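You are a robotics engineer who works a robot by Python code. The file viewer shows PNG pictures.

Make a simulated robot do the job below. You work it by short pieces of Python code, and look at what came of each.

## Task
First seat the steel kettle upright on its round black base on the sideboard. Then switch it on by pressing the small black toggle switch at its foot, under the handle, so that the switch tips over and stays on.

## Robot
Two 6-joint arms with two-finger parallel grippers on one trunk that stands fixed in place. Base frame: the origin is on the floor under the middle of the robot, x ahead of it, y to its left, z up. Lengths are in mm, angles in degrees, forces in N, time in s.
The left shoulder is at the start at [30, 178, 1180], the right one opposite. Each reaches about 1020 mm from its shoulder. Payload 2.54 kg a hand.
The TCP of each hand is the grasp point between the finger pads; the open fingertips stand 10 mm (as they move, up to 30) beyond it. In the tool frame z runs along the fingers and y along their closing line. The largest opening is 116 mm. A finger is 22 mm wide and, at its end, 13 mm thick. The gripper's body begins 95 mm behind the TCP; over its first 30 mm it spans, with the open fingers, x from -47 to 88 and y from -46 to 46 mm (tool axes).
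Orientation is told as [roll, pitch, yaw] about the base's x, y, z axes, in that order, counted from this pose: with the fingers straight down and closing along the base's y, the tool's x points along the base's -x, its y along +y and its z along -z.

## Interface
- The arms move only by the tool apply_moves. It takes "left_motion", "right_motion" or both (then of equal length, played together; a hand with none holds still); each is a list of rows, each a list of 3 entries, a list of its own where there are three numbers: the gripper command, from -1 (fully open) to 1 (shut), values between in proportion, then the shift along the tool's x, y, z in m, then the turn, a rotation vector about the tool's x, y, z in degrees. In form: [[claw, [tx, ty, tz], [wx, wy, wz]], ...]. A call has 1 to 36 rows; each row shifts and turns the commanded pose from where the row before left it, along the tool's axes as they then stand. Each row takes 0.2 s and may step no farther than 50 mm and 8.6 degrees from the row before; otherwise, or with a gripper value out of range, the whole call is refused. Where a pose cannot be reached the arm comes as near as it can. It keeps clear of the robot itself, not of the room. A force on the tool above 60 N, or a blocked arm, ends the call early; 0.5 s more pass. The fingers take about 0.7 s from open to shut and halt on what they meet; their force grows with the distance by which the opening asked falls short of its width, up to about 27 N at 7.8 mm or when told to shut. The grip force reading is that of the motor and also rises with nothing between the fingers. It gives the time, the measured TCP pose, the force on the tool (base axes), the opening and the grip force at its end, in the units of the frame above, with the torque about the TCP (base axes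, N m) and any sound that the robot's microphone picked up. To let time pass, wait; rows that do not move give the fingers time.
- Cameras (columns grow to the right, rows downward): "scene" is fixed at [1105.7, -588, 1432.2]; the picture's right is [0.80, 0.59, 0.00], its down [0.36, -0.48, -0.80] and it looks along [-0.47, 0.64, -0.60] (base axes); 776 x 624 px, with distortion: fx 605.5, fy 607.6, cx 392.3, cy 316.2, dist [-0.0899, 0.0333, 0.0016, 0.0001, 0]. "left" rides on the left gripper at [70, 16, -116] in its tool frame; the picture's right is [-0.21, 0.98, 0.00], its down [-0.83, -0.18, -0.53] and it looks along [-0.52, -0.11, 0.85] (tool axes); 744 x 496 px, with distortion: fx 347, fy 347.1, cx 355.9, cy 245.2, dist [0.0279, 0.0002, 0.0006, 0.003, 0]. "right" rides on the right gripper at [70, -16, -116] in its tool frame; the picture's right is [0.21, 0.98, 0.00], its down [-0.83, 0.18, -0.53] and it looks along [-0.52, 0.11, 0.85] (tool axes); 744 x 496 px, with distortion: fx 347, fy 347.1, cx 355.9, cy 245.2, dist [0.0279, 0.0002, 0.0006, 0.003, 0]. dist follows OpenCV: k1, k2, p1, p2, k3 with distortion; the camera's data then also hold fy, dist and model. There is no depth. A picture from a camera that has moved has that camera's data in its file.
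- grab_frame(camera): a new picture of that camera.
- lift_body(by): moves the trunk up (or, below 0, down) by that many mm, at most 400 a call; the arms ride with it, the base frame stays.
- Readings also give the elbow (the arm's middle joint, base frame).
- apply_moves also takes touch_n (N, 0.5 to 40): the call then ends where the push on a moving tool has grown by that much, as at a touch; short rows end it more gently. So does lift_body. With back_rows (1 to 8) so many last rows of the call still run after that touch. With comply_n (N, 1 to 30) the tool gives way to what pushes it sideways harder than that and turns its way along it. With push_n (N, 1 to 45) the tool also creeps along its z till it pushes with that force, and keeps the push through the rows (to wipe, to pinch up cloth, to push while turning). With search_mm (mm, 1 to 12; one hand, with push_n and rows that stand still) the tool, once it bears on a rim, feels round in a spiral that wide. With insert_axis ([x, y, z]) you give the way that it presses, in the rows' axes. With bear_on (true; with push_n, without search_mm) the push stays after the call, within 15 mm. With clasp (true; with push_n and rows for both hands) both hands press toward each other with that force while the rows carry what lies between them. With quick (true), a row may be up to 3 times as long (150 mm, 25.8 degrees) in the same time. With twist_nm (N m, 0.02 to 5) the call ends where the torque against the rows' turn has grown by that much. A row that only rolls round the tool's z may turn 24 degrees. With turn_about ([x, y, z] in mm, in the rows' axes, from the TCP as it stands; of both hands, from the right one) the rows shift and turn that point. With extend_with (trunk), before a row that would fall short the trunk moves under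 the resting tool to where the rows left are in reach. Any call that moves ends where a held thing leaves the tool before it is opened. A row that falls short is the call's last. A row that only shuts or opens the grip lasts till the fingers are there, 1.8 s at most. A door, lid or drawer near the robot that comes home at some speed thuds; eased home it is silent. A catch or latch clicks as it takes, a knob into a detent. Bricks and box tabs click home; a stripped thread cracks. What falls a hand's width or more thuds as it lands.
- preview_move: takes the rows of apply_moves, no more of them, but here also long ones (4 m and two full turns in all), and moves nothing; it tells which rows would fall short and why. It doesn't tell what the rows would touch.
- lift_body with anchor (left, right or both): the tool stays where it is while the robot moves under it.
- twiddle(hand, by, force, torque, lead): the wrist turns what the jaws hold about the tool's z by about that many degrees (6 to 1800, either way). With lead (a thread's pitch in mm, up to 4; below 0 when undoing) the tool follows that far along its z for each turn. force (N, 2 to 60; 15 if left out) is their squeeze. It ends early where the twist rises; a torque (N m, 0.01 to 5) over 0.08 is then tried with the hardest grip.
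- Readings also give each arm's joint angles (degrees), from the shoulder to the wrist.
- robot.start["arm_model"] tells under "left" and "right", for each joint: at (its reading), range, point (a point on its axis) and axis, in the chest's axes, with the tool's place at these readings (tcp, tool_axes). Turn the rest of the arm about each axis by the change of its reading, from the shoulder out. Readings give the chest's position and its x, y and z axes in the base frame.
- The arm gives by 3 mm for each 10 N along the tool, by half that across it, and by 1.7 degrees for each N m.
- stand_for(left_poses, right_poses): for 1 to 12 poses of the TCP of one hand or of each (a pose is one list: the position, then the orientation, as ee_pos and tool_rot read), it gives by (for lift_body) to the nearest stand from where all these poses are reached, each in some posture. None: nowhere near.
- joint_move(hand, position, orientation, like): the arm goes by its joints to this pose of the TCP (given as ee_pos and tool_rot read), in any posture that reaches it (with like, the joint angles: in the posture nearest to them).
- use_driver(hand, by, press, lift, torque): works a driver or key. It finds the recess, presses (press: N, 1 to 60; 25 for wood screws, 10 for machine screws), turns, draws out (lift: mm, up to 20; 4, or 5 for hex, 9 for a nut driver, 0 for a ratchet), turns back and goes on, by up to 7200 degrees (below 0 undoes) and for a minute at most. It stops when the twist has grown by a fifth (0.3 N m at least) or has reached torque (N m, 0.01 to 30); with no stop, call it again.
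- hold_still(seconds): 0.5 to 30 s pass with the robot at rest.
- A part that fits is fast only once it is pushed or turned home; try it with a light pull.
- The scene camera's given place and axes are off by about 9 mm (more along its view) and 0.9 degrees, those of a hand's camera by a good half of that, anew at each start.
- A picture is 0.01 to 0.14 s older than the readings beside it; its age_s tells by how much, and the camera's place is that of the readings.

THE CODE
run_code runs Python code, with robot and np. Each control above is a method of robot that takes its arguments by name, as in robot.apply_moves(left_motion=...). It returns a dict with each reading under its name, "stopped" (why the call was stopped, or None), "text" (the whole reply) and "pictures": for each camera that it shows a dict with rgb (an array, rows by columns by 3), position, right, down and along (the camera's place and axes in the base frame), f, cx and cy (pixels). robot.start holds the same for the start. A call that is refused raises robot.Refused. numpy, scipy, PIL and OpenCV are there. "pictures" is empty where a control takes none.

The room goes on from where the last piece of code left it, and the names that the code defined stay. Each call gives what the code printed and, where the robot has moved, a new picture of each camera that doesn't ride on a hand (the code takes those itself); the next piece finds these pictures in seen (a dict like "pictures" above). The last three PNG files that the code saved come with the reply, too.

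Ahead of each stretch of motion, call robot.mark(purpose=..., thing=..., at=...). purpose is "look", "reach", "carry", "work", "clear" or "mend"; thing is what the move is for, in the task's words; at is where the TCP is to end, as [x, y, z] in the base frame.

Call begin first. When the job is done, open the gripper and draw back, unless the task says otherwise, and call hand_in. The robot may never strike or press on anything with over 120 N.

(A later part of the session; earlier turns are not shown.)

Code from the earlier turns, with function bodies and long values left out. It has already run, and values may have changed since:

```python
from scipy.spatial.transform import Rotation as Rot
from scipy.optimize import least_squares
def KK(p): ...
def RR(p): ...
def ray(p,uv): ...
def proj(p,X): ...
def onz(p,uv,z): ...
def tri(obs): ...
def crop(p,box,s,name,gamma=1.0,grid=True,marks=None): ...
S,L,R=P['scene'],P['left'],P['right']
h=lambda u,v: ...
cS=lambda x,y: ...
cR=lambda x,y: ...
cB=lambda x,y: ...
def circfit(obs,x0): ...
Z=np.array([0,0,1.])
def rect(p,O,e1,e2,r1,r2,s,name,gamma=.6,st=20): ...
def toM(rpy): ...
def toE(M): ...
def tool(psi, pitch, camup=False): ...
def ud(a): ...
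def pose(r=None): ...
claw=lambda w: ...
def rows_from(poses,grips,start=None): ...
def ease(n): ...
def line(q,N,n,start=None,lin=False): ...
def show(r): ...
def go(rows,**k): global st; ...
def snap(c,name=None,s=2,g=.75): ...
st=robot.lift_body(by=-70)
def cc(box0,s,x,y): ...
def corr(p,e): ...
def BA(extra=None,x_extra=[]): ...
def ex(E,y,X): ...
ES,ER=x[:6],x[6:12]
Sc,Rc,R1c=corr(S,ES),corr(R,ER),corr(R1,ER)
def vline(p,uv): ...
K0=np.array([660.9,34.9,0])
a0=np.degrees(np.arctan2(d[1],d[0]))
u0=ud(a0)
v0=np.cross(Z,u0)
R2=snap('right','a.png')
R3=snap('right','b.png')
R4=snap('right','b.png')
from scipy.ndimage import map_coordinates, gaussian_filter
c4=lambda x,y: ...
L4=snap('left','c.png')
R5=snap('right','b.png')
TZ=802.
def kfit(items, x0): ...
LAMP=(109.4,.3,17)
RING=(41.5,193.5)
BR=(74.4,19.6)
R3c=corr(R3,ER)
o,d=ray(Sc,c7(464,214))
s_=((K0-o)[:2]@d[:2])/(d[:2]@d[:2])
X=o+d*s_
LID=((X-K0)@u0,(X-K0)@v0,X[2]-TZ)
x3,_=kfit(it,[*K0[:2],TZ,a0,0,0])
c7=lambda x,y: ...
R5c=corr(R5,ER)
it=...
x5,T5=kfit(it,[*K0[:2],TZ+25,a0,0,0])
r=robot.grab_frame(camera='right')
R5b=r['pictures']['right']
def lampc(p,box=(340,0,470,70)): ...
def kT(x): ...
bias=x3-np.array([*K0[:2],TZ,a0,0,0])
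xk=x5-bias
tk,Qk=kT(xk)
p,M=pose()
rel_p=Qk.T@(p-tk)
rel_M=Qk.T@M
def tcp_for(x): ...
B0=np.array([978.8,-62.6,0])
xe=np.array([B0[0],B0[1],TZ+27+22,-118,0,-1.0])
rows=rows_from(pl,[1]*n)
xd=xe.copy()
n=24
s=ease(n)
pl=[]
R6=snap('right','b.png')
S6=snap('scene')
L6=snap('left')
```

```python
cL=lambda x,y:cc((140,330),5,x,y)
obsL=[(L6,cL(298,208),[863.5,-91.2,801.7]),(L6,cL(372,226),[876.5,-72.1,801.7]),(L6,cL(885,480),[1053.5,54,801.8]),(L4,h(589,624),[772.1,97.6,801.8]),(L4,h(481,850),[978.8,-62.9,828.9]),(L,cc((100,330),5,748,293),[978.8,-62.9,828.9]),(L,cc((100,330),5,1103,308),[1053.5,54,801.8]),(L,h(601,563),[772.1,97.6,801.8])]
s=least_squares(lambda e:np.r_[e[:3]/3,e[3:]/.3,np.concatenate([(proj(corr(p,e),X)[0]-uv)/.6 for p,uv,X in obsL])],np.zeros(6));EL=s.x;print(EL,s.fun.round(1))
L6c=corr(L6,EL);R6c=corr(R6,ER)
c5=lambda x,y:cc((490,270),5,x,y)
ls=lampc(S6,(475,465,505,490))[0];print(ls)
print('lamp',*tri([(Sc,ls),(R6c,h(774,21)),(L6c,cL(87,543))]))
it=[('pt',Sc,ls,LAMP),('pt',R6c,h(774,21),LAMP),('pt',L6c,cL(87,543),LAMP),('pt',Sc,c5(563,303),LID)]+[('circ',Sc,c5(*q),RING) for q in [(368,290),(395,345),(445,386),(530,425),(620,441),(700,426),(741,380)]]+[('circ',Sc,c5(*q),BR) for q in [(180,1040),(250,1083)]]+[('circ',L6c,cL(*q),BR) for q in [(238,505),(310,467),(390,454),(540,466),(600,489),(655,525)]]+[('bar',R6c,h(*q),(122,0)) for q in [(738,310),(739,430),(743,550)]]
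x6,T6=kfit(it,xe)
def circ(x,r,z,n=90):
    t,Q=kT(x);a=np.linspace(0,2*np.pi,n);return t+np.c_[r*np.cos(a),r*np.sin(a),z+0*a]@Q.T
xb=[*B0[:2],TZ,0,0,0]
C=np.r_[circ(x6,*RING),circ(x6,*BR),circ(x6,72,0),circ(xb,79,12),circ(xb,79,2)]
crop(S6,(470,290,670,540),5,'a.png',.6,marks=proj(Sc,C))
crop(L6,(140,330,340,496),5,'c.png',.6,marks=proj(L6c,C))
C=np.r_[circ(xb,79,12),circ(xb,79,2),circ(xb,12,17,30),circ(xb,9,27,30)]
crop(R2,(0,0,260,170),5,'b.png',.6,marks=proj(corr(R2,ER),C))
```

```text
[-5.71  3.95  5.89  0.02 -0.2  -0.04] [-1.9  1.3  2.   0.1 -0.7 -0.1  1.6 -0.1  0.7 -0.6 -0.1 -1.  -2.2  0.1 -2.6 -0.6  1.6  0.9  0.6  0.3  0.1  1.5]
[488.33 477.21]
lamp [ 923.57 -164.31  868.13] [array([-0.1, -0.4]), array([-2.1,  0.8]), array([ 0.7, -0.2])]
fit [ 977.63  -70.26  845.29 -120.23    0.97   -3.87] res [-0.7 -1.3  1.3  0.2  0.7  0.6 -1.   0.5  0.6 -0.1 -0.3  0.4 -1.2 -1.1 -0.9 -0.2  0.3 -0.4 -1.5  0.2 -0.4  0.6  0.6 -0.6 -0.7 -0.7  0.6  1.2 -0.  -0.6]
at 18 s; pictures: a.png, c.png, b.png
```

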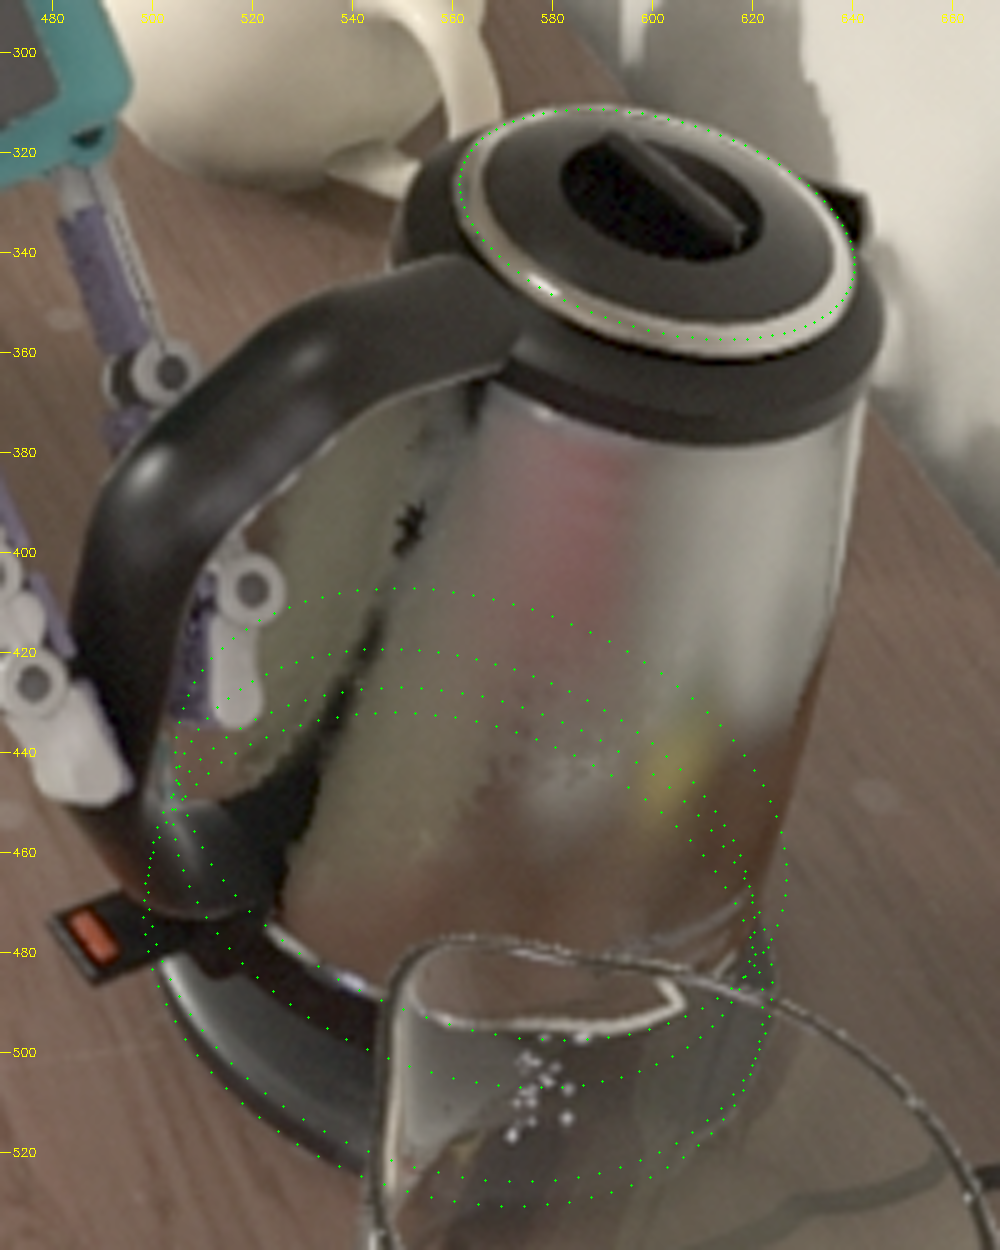

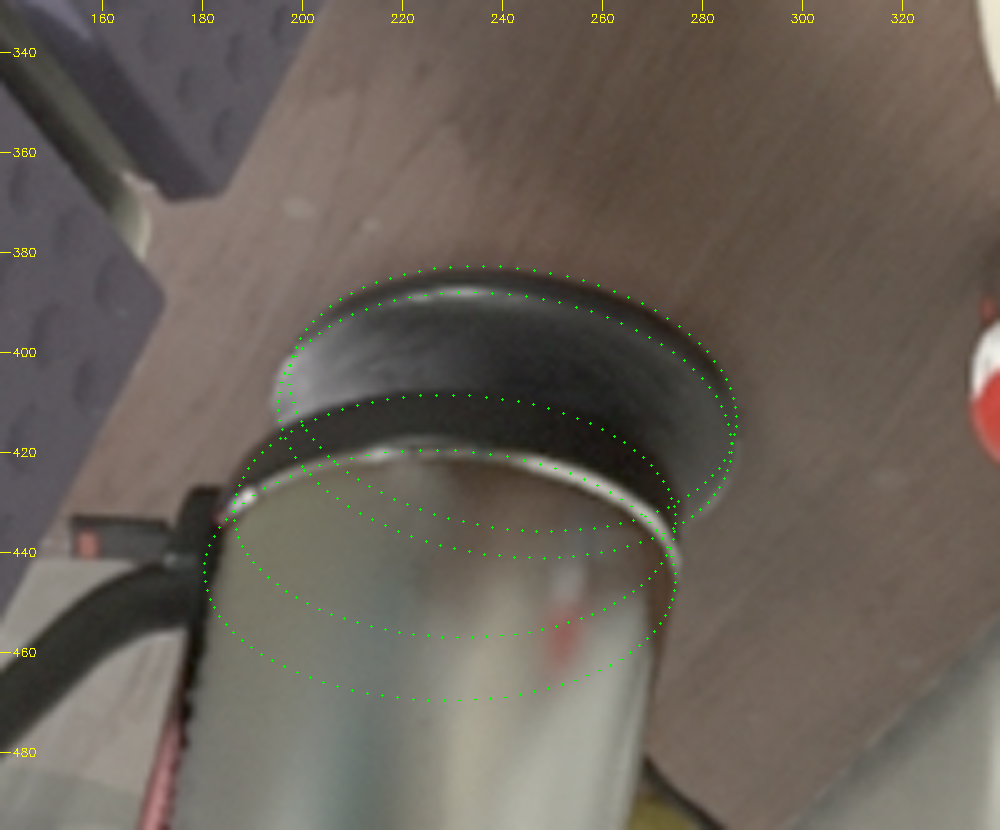

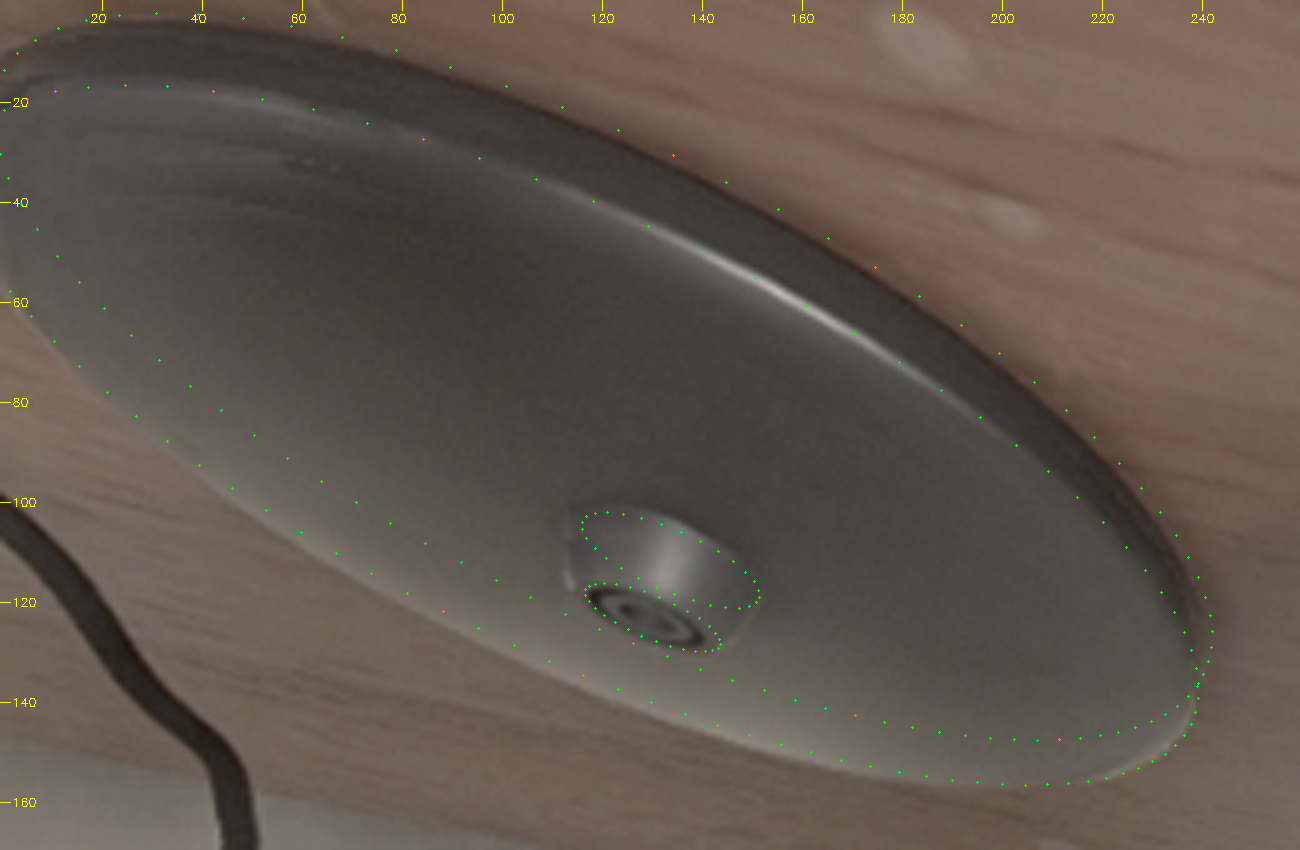

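```python
tk,Qk=kT(x6); p,M=pose(); rel_p=Qk.T@(p-tk); rel_M=Qk.T@M
xa=np.array([979.2,-63.0,834,x6[3],0,-0.7])
pl=[tcp_for(x6+(xa-x6)*s) for s in ease(4)]
for z in (830,826,822,819,816,813):
    x=xa.copy();x[2]=z;pl.append(tcp_for(x))
robot.mark(purpose='carry',thing='steel kettle',at=[float(x) for x in pl[-1][0]]); print(pl[-1][0])
go(rows_from(pl,[1]*len(pl)),touch_n=7)
R7=snap('right','b.png'); st7=st
S7=snap('scene'); L7=snap('left')
xs=np.array([979.2,-63,818,x6[3],0,0])
C=np.r_[circ(xs,*RING),circ(xs,*BR),circ(xs,72,0),circ(xb,79,2)]
crop(S7,(470,300,670,550),5,'a.png',.6,marks=proj(Sc,C))
crop(L7,(140,330,340,496),5,'c.png',.6,marks=proj(corr(L7,EL),C))
```

```text
[ 922.64 -169.72  932.16]
t: 20.4
right_ee_pos: [921.6, -168.5, 936.5]
right_tool_rot: [17.1, -44.2, -43.0]
right_wrist_force: [-0.3, 0.7, -7.0]
right_moment: [-0.81, 0.18, 0.0]
right_gripper_width: 27.5
right_grasp_force: 26.3
right_joint angles: [-5.4, 67.1, 0.0, 115.0, -23.9, 48.2, 50.6]
right_elbow: [354.6, -146.4, 1246.2]
right joints allow a turn about the tool's z of: [120.0, -220.0]
trunk travel left (down, up): [-158.0, 382.0]
chest position: [4.4, -1.2, 1108.5]
stopped in row 10 (right hand): the force on the tool changed by as much as was asked; the commanded pose now lies on the row's line, as far along as the tool got
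at 20 s; pictures: scene, b.png, a.png, c.png
```

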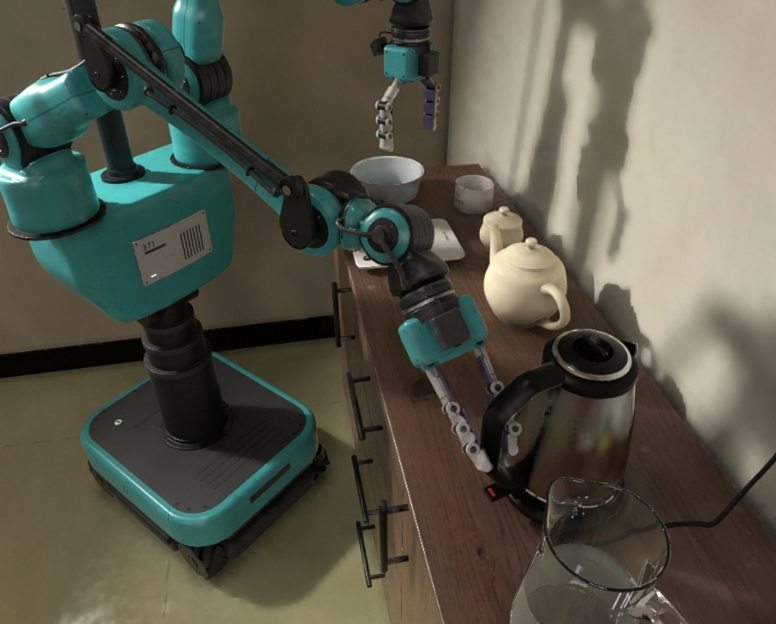

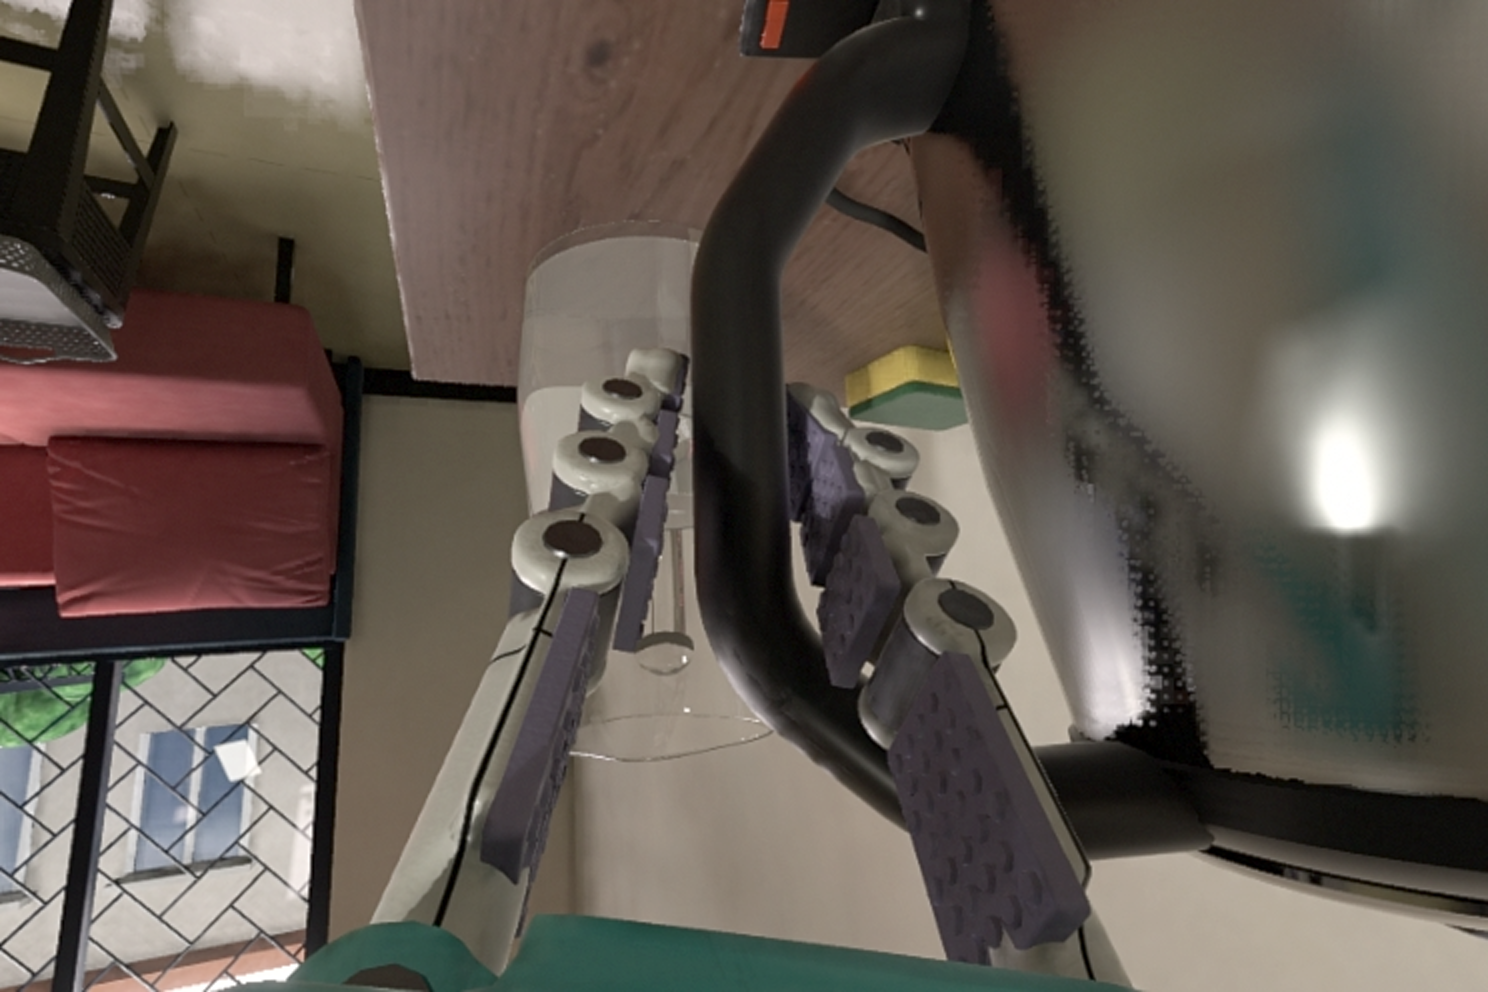

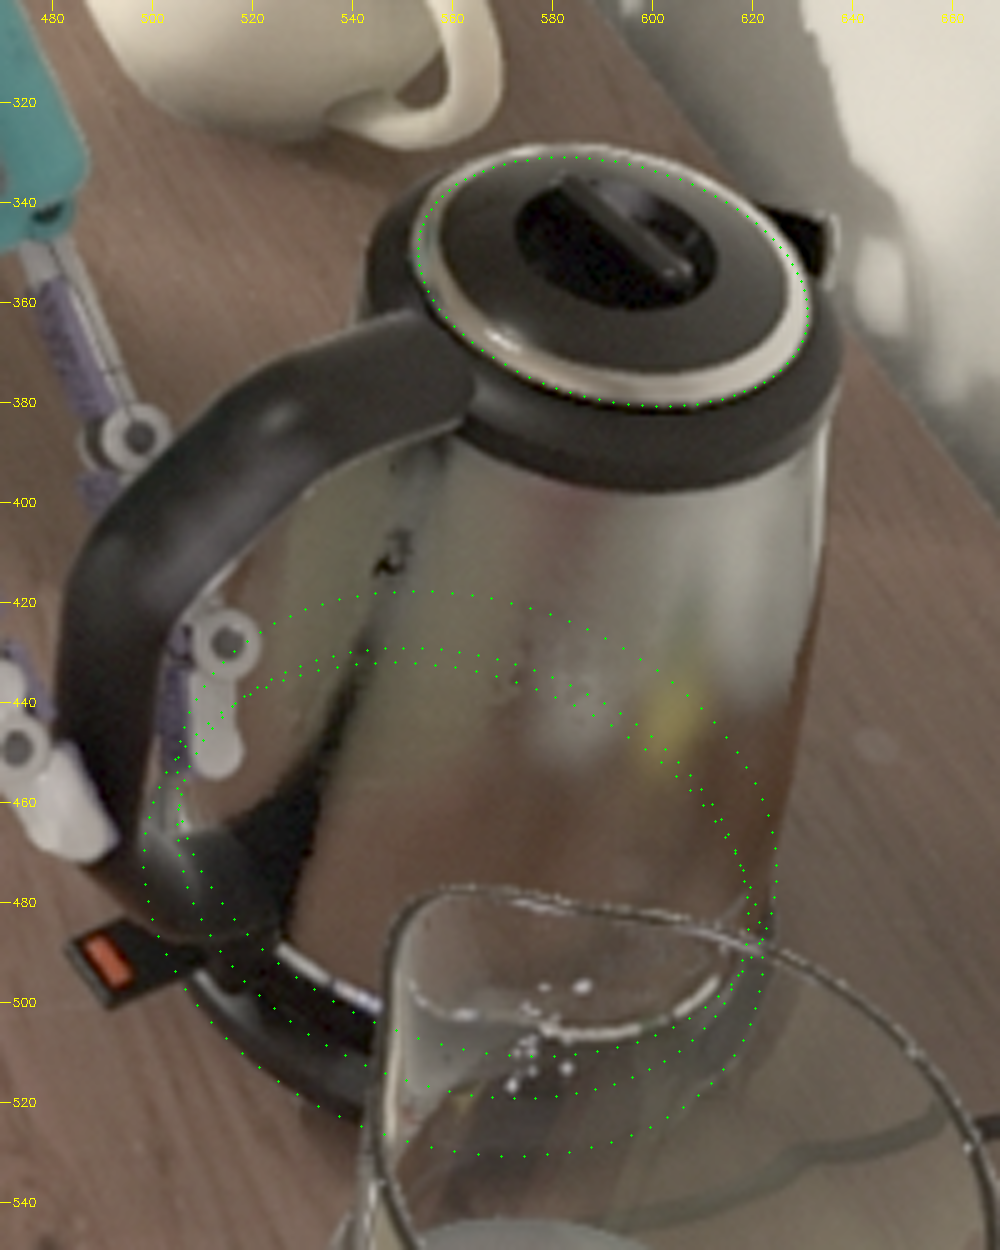

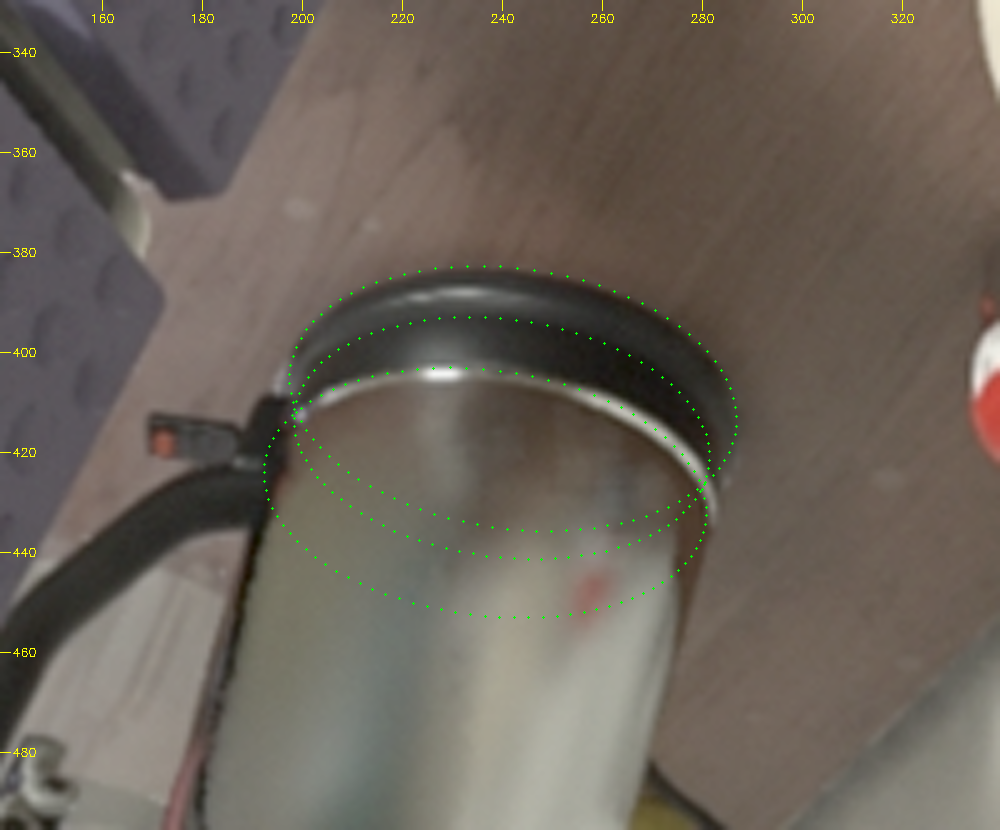

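```python
p,M=pose()
robot.mark(purpose='carry',thing='steel kettle',at=[float(x) for x in p-3*Z])
N=Rot.from_rotvec(np.cross(Z,ud(-120))*-1.0,degrees=True).as_matrix()@M
go(rows_from(line(p-2*Z,N,2,lin=True),[1]*2))
p,M=pose()
robot.mark(purpose='clear',thing='steel kettle',at=[float(x) for x in p])
go([[claw(46),[0,0,0],[0,0,0]]])
R8=snap('right','b.png'); st8=st
S8=snap('scene'); L8=snap('left')
crop(S8,(450,300,670,550),5,'a.png',.6)
crop(L8,(120,330,320,496),6,'c.png',.6)
```

```text
t: 21.1
right_ee_pos: [921.7, -168.0, 936.6]
right_tool_rot: [16.4, -44.3, -42.2]
right_wrist_force: [-0.5, 0.8, -4.7]
right_moment: [-0.66, 0.03, 0.06]
right_gripper_width: 27.3
right_grasp_force: 25.4
right_joint angles: [-5.5, 67.3, 0.0, 114.9, -24.1, 48.5, 50.3]
right_elbow: [358.7, -146.7, 1246.9]
right joints allow a turn about the tool's z of: [120.0, -220.0]
trunk travel left (down, up): [-158.0, 382.0]
chest position: [4.0, -1.1, 1108.6]
t: 22.8
right_ee_pos: [920.2, -169.6, 937.0]
right_tool_rot: [16.6, -44.3, -42.4]
right_wrist_force: [0.5, 0.2, 0.2]
right_mean force: [-0.36, -0.05, -3.93]
right_moment: [0.01, -0.01, -0.01]
right_gripper_width: 46.5
right_grasp_force: 0.1
right_joint angles: [-5.4, 67.1, 0.0, 115.1, -23.9, 48.4, 50.2]
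right_elbow: [353.7, -145.9, 1248.3]
right joints allow a turn about the tool's z of: [120.0, -220.0]
trunk travel left (down, up): [-158.0, 382.0]
chest position: [3.9, -0.4, 1107.1]
at 23 s; pictures: scene, b.png, a.png, c.png
```

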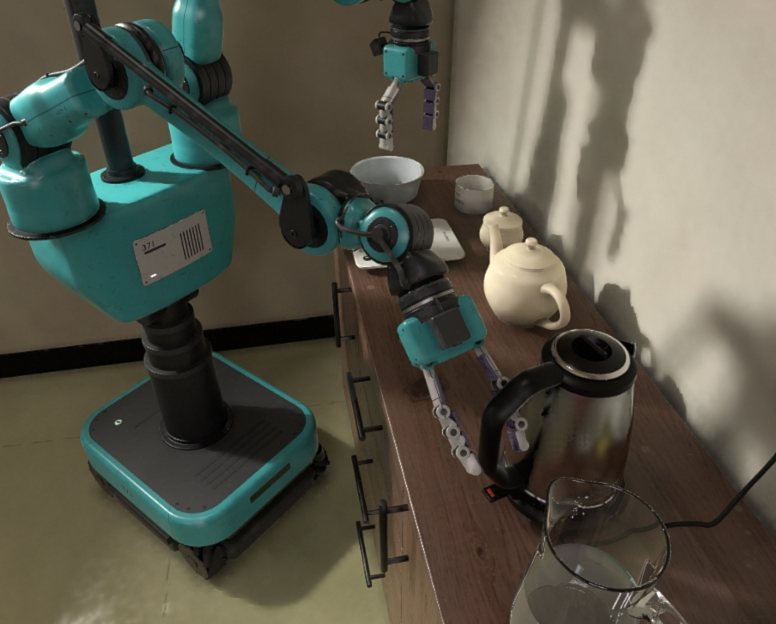

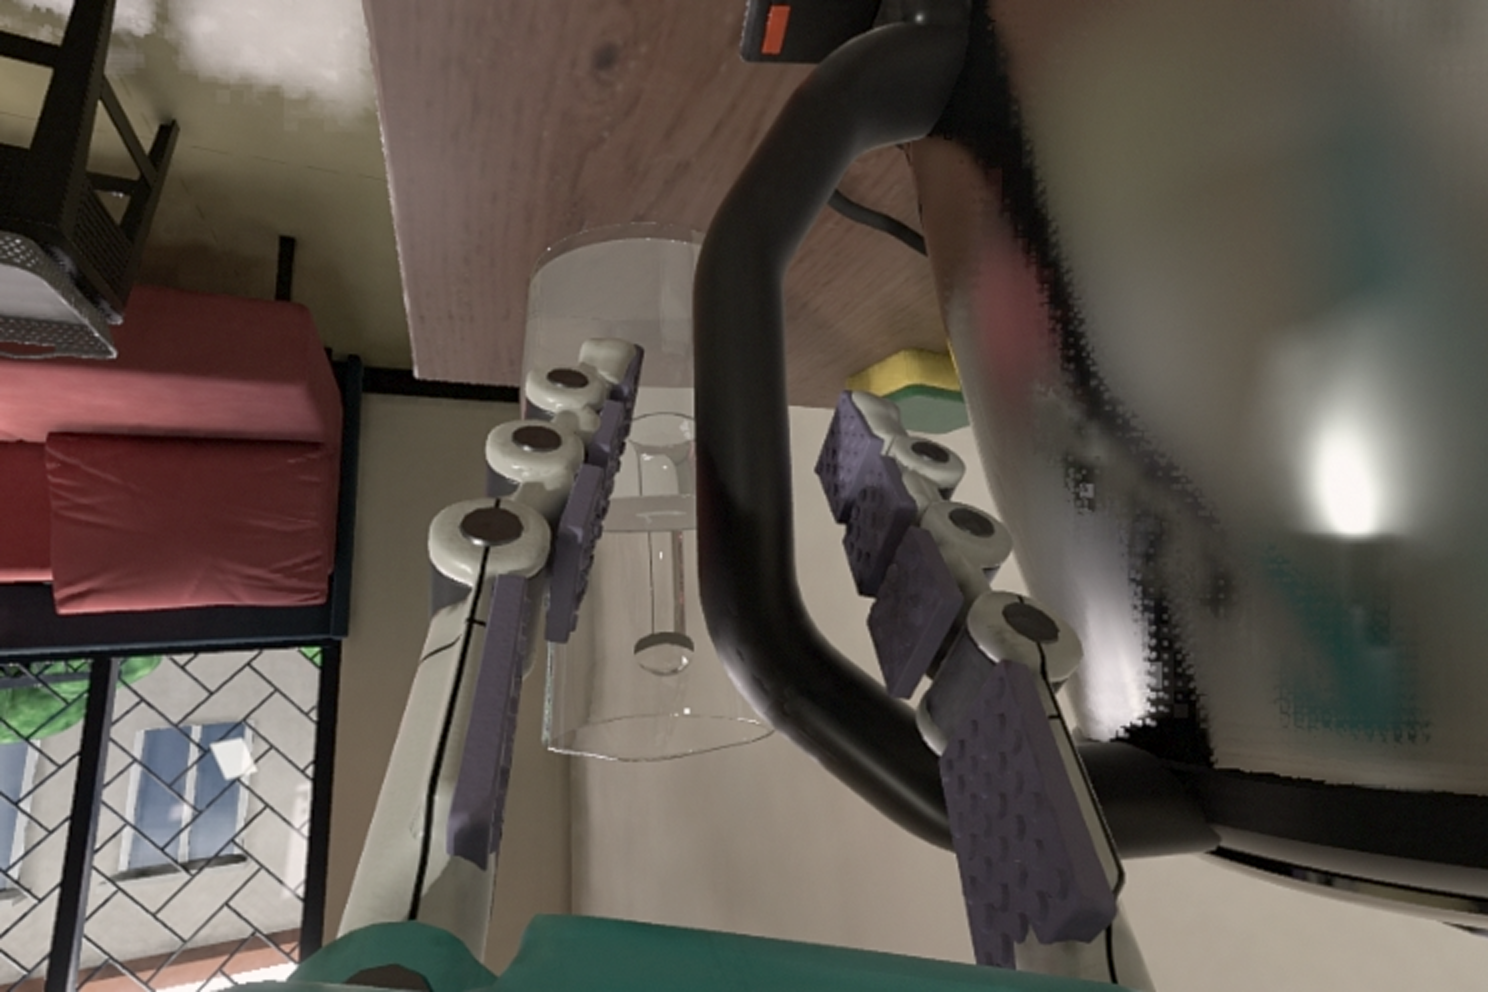

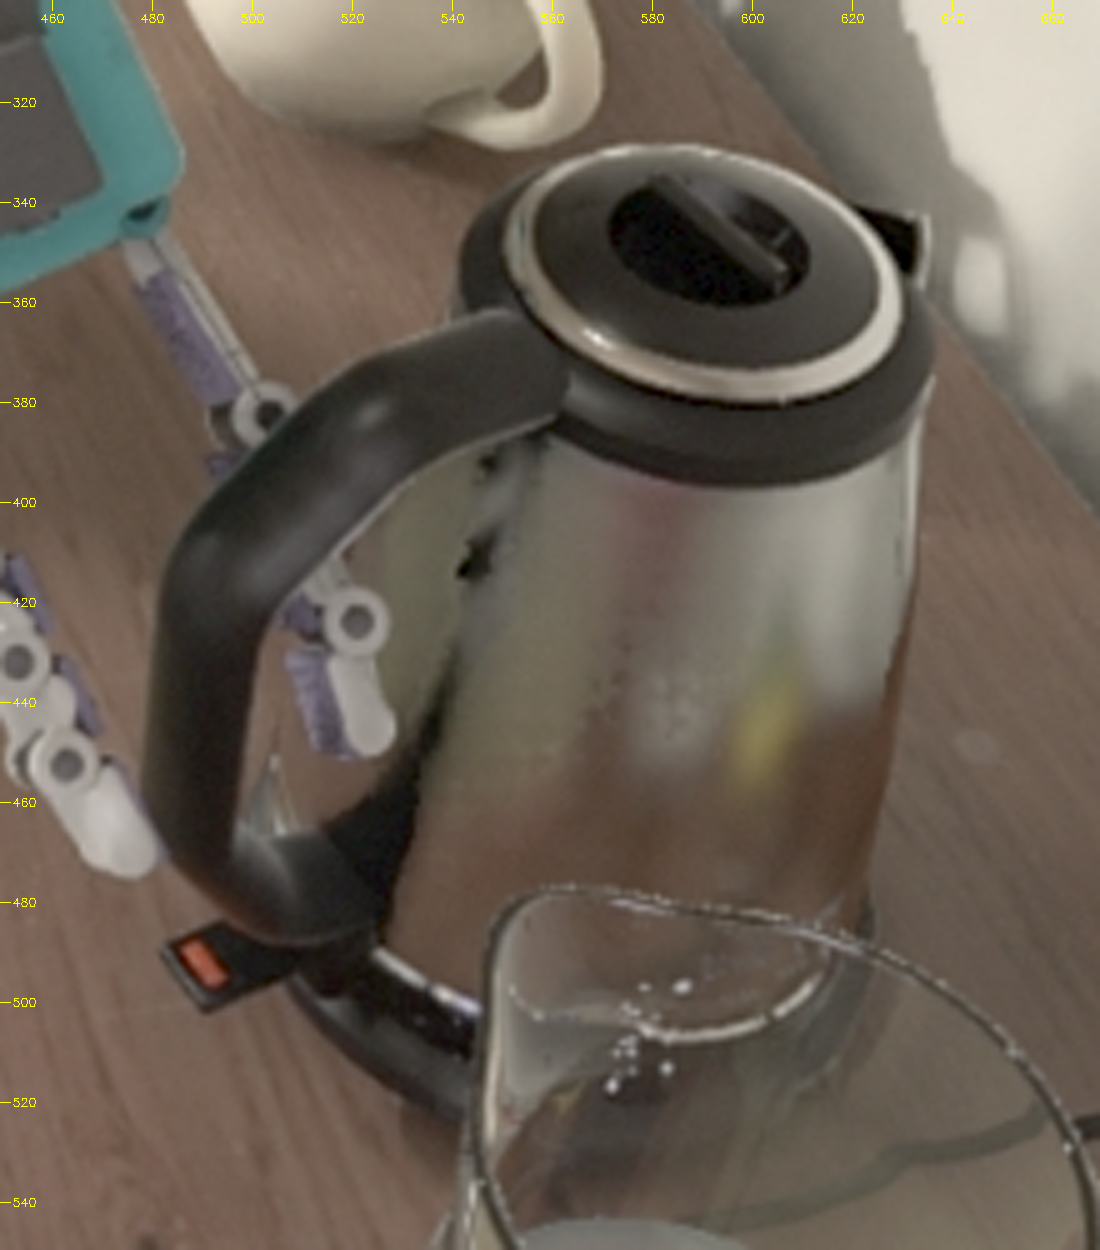

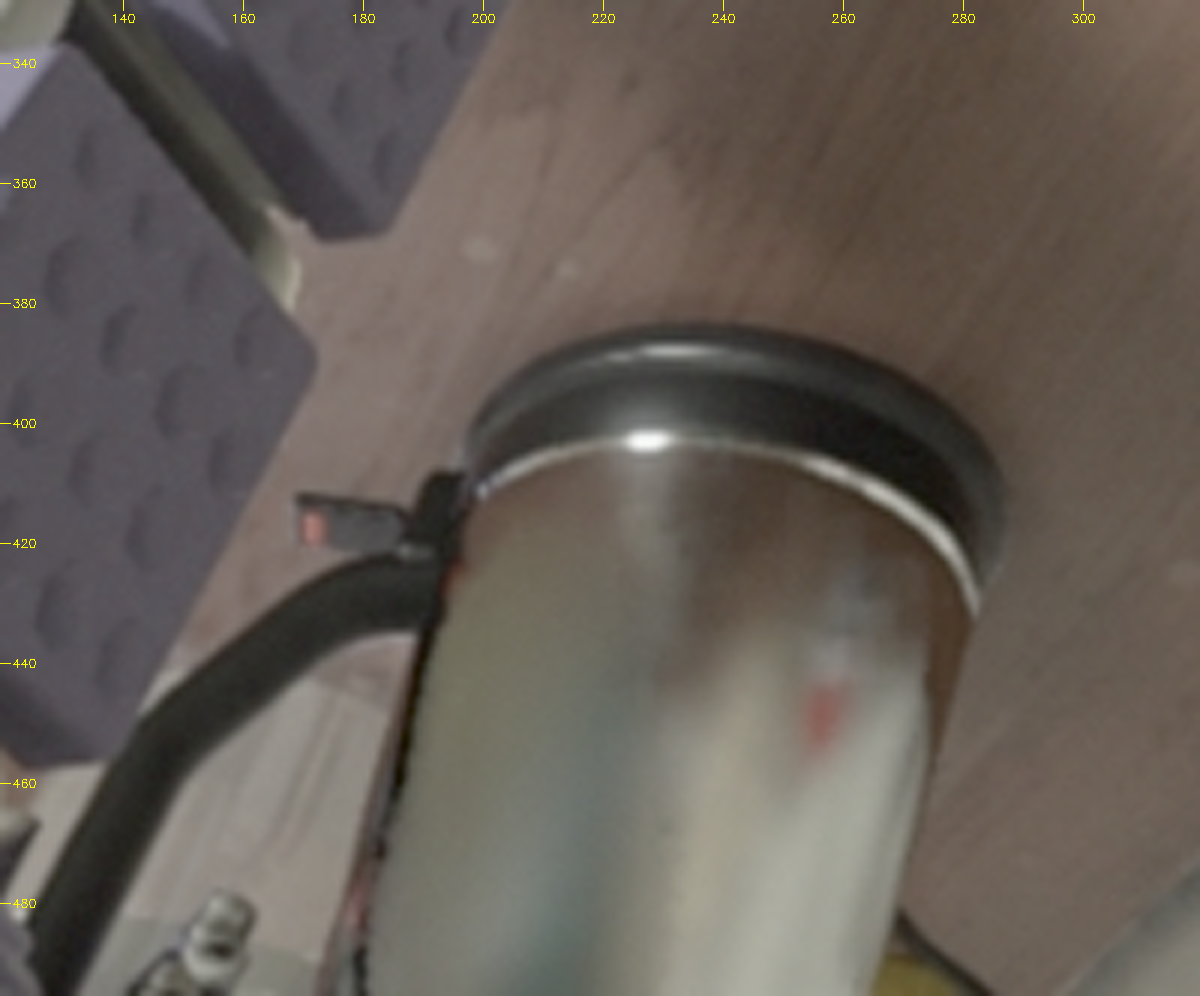

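```python
R8c,L8c=corr(R8,ER),corr(L8,EL)
c5=lambda x,y:cc((450,300),5,x,y); cL=lambda x,y:cc((120,330),6,x,y)
ls=lampc(S8,(478,480,505,505))[0]; lr=lampc(R8)[0]
print('lamp',*tri([(Sc,ls),(R8c,lr)]))
it=[('pt',Sc,ls,LAMP),('pt',R8c,lr,LAMP),('pt',L8c,cL(314,527),LAMP),('pt',Sc,c5(710,245),LID)]+[('circ',Sc,c5(*q),RING) for q in [(520,240),(545,295),(595,337),(680,374),(760,386),(840,368),(888,310)]]+[('circ',Sc,c5(*q),BR) for q in [(390,960),(455,997)]]+[('circ',L8c,cL(*q),BR) for q in [(490,485),(560,452),(648,440),(820,467),(880,490),(945,540)]]+[('bar',R8c,h(*q),(122,0)) for q in [(738,310),(741,430),(745,550)]]
x8,T8=kfit(it,xs)
K1=np.array([x8[0],x8[1],0]); a1=x8[3]; u1=ud(a1); v1=np.cross(Z,u1)
rect(L8c,K1,u1,Z,(50,170),(790,930),7,'a.png',.6,10)
rect(corr(R2,ER),K0,u0,Z,(50,170),(773,913),7,'b.png',.5,10)
p,M=pose(st8)
rect(R8c,p+M[:,0]*11.5,M[:,1],M[:,2],(-60,60),(-60,45),8,'c.png',.8,10)
print('tcp in kettle',(p-K1)@u1,(p-K1)@v1)
for n,o in dict(a=[(Sc,c5(67,764)),(R8c,h(569,378))]).items():
    oo,d=ray(Sc,c5(67,764)); print(M.T@(oo-p),M.T@d)
```

```text
lamp [ 925.66 -157.66  834.48] [array([-0.2,  0.1]), array([0.4, 0.2])]
fit [ 977.41  -61.11  819.4  -118.61    0.53   -0.09] res [-0.5 -1.3  1.  -0.7  0.7  0.9 -0.4  0.8  1.3 -0.2 -0.5  0.6 -1.3 -1.3 -1.2 -0.6  0.1 -0.4 -1.4 -0.1 -0.5 -0.1  0.  -0.5 -0.9  0.2  0.6  0.3 -0.5 -1. ]
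tcp in kettle 122.63220319661878 1.716191673966819
[-644.98 -162.52 -112.58] [0.97 0.19 0.17]
at 23 s; pictures: a.png, b.png, c.png
```

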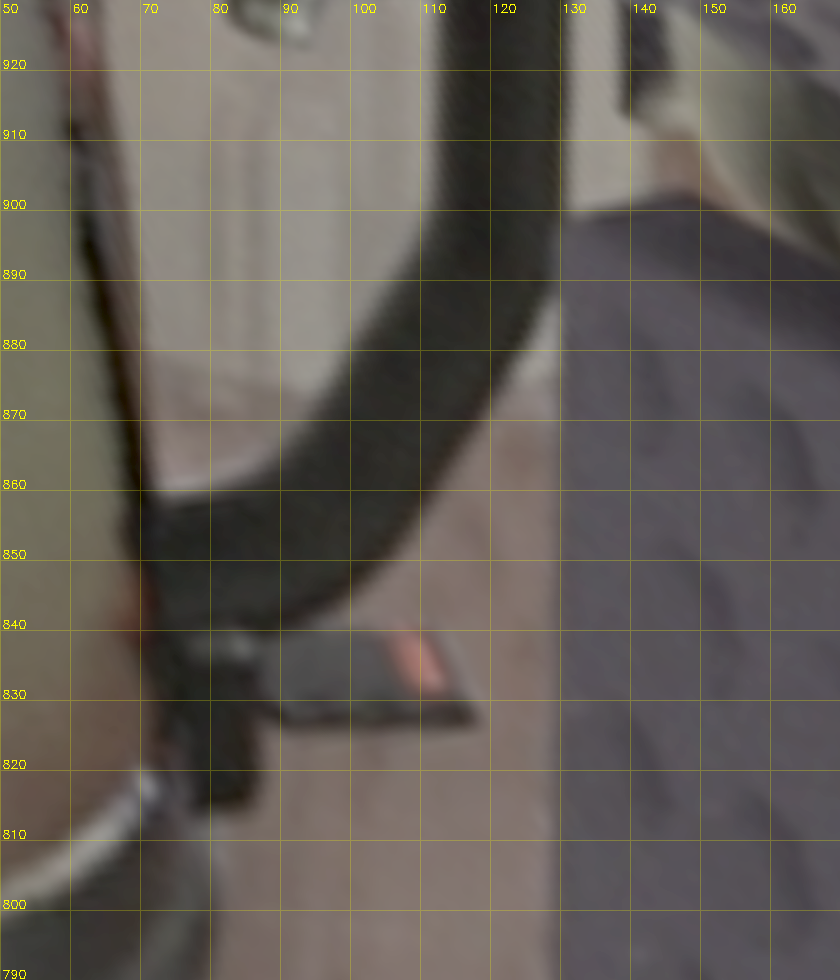

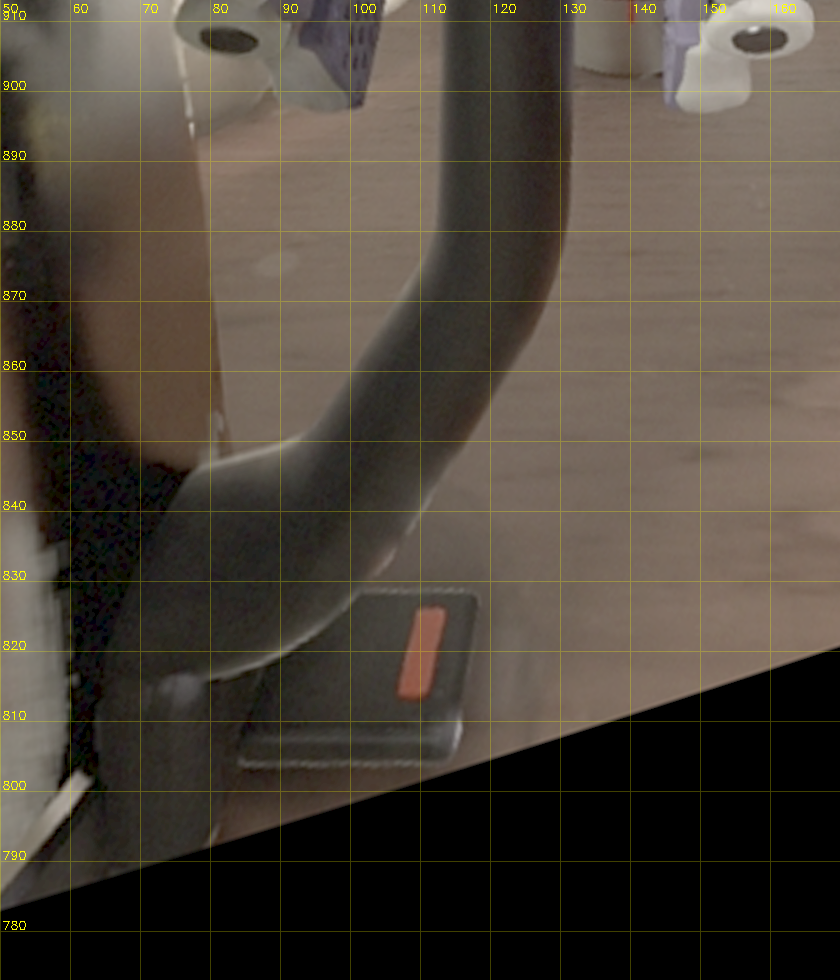

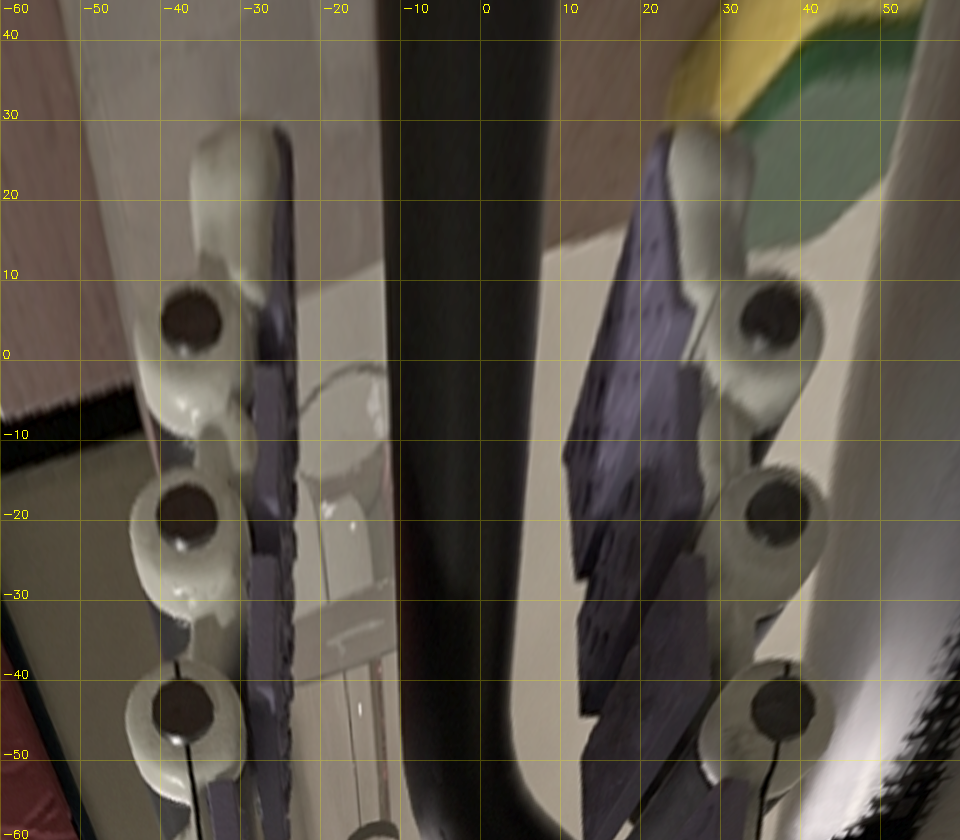

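```python
from scipy.spatial import cKDTree
# kettle-frame models (u,v,z world)
cl=np.array([(70,849),(92,852),(120,893),(122,910),(122,962),(116,974),(80,1002),(50,1002)],float); HP=[]
for a,b in zip(cl[:-1],cl[1:]):
    d=(b-a)/np.linalg.norm(b-a);n=np.array([d[1],-d[0]])
    for s in np.arange(-2,np.linalg.norm(b-a)+2,1.):
        for t in np.linspace(0,2*np.pi,60):
            for k in (1,.6,.2):
                c,sn=np.sign(np.cos(t))*abs(np.cos(t))**.7,np.sign(np.sin(t))*abs(np.sin(t))**.7
                q=a+d*s+n*9.5*c*k;HP.append((q[0],14*sn*k,q[1]))
tree=cKDTree(HP)
def fingers(w=0,zt=29.5):
    F=[]
    for sg in (1,-1):
        for x in np.linspace(-11,11,8):
            for y in (0,4,8,12.5):
                for z in np.arange(zt,-60,-3):F.append((x,sg*(y+w/2),z))
        for zk in (26,50,74):
            for x in np.linspace(-13,13,8):
                for t in np.linspace(0,2*np.pi,16):F.append((x,sg*(w/2+13.3+7.5*np.cos(t)),zt-zk+7.5*np.sin(t)))
    return np.array(F)
F=fingers()
def kpose(dl,pt,lean,u=108,v=-3,z=834,fp=(11,9,29)):
    M=Rot.from_rotvec([0,lean,0],degrees=True).as_matrix()@tool(90+dl,pt)
    zz=z+max(0,(115-u))*max(0,M[2,1])/abs(M[0,1])
    return np.array([u,v,zz])-M@np.array(fp),M
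cam=np.array([(x,y,z) for x in (52,88) for y in (-34,2) for z in (-100,-135)])
out=[]
for dl in (-15,0,15,30):
  for pt in (25,30,35,40,50):
    for lean in (0,10,20,25,30):
        t,M=kpose(dl,pt,lean); c=tree.query(t+F@M.T)[0].min()
        out.append((dl,pt,lean,round(c,1),round((t+cam@M.T)[:,2].min()),round((t+F@M.T)[:,2].min())))
for lean in (0,10,20,25,30):
    print(sorted([tuple(map(float,o)) for o in out if o[2]==lean and o[4]>820],key=lambda o:-o[3])[:8])
```

```text
[(30.0, 35.0, 0.0, 0.3, 845.0, 834.0), (-15.0, 30.0, 0.0, 0.2, 832.0, 834.0), (-15.0, 35.0, 0.0, 0.2, 845.0, 834.0), (-15.0, 40.0, 0.0, 0.2, 858.0, 834.0), (0.0, 30.0, 0.0, 0.2, 832.0, 834.0), (0.0, 35.0, 0.0, 0.2, 845.0, 834.0), (15.0, 35.0, 0.0, 0.2, 845.0, 834.0), (15.0, 40.0, 0.0, 0.2, 858.0, 834.0)]
[(-15.0, 30.0, 10.0, 0.4, 833.0, 831.0), (-15.0, 35.0, 10.0, 0.3, 846.0, 831.0), (15.0, 35.0, 10.0, 0.3, 832.0, 831.0), (15.0, 40.0, 10.0, 0.3, 845.0, 831.0), (-15.0, 50.0, 10.0, 0.2, 883.0, 831.0), (0.0, 30.0, 10.0, 0.2, 826.0, 831.0), (0.0, 35.0, 10.0, 0.2, 839.0, 831.0), (0.0, 40.0, 10.0, 0.2, 851.0, 831.0)]
[(-15.0, 30.0, 20.0, 0.5, 834.0, 829.0), (-15.0, 40.0, 20.0, 0.3, 858.0, 829.0), (-15.0, 50.0, 20.0, 0.3, 881.0, 829.0), (0.0, 35.0, 20.0, 0.3, 832.0, 829.0), (0.0, 40.0, 20.0, 0.3, 844.0, 829.0), (15.0, 50.0, 20.0, 0.3, 856.0, 829.0), (30.0, 50.0, 20.0, 0.3, 846.0, 830.0), (-15.0, 25.0, 20.0, 0.2, 821.0, 829.0)]
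[(-15.0, 30.0, 25.0, 0.4, 834.0, 828.0), (15.0, 40.0, 25.0, 0.4, 825.0, 828.0), (-15.0, 25.0, 25.0, 0.3, 822.0, 828.0), (-15.0, 35.0, 25.0, 0.3, 846.0, 828.0), (-15.0, 40.0, 25.0, 0.3, 858.0, 828.0), (0.0, 40.0, 25.0, 0.3, 841.0, 828.0), (30.0, 50.0, 25.0, 0.3, 836.0, 829.0), (-15.0, 50.0, 25.0, 0.2, 880.0, 828.0)]
[(-15.0, 30.0, 30.0, 0.5, 835.0, 827.0), (0.0, 35.0, 30.0, 0.4, 826.0, 827.0), (-15.0, 25.0, 30.0, 0.3, 823.0, 827.0), (-15.0, 35.0, 30.0, 0.3, 846.0, 827.0), (0.0, 50.0, 30.0, 0.3, 859.0, 827.0), (-15.0, 40.0, 30.0, 0.2, 857.0, 827.0), (-15.0, 50.0, 30.0, 0.2, 878.0, 827.0), (15.0, 50.0, 30.0, 0.2, 842.0, 827.0)]
at 23 s; pictures: none, as the robot has not moved
```

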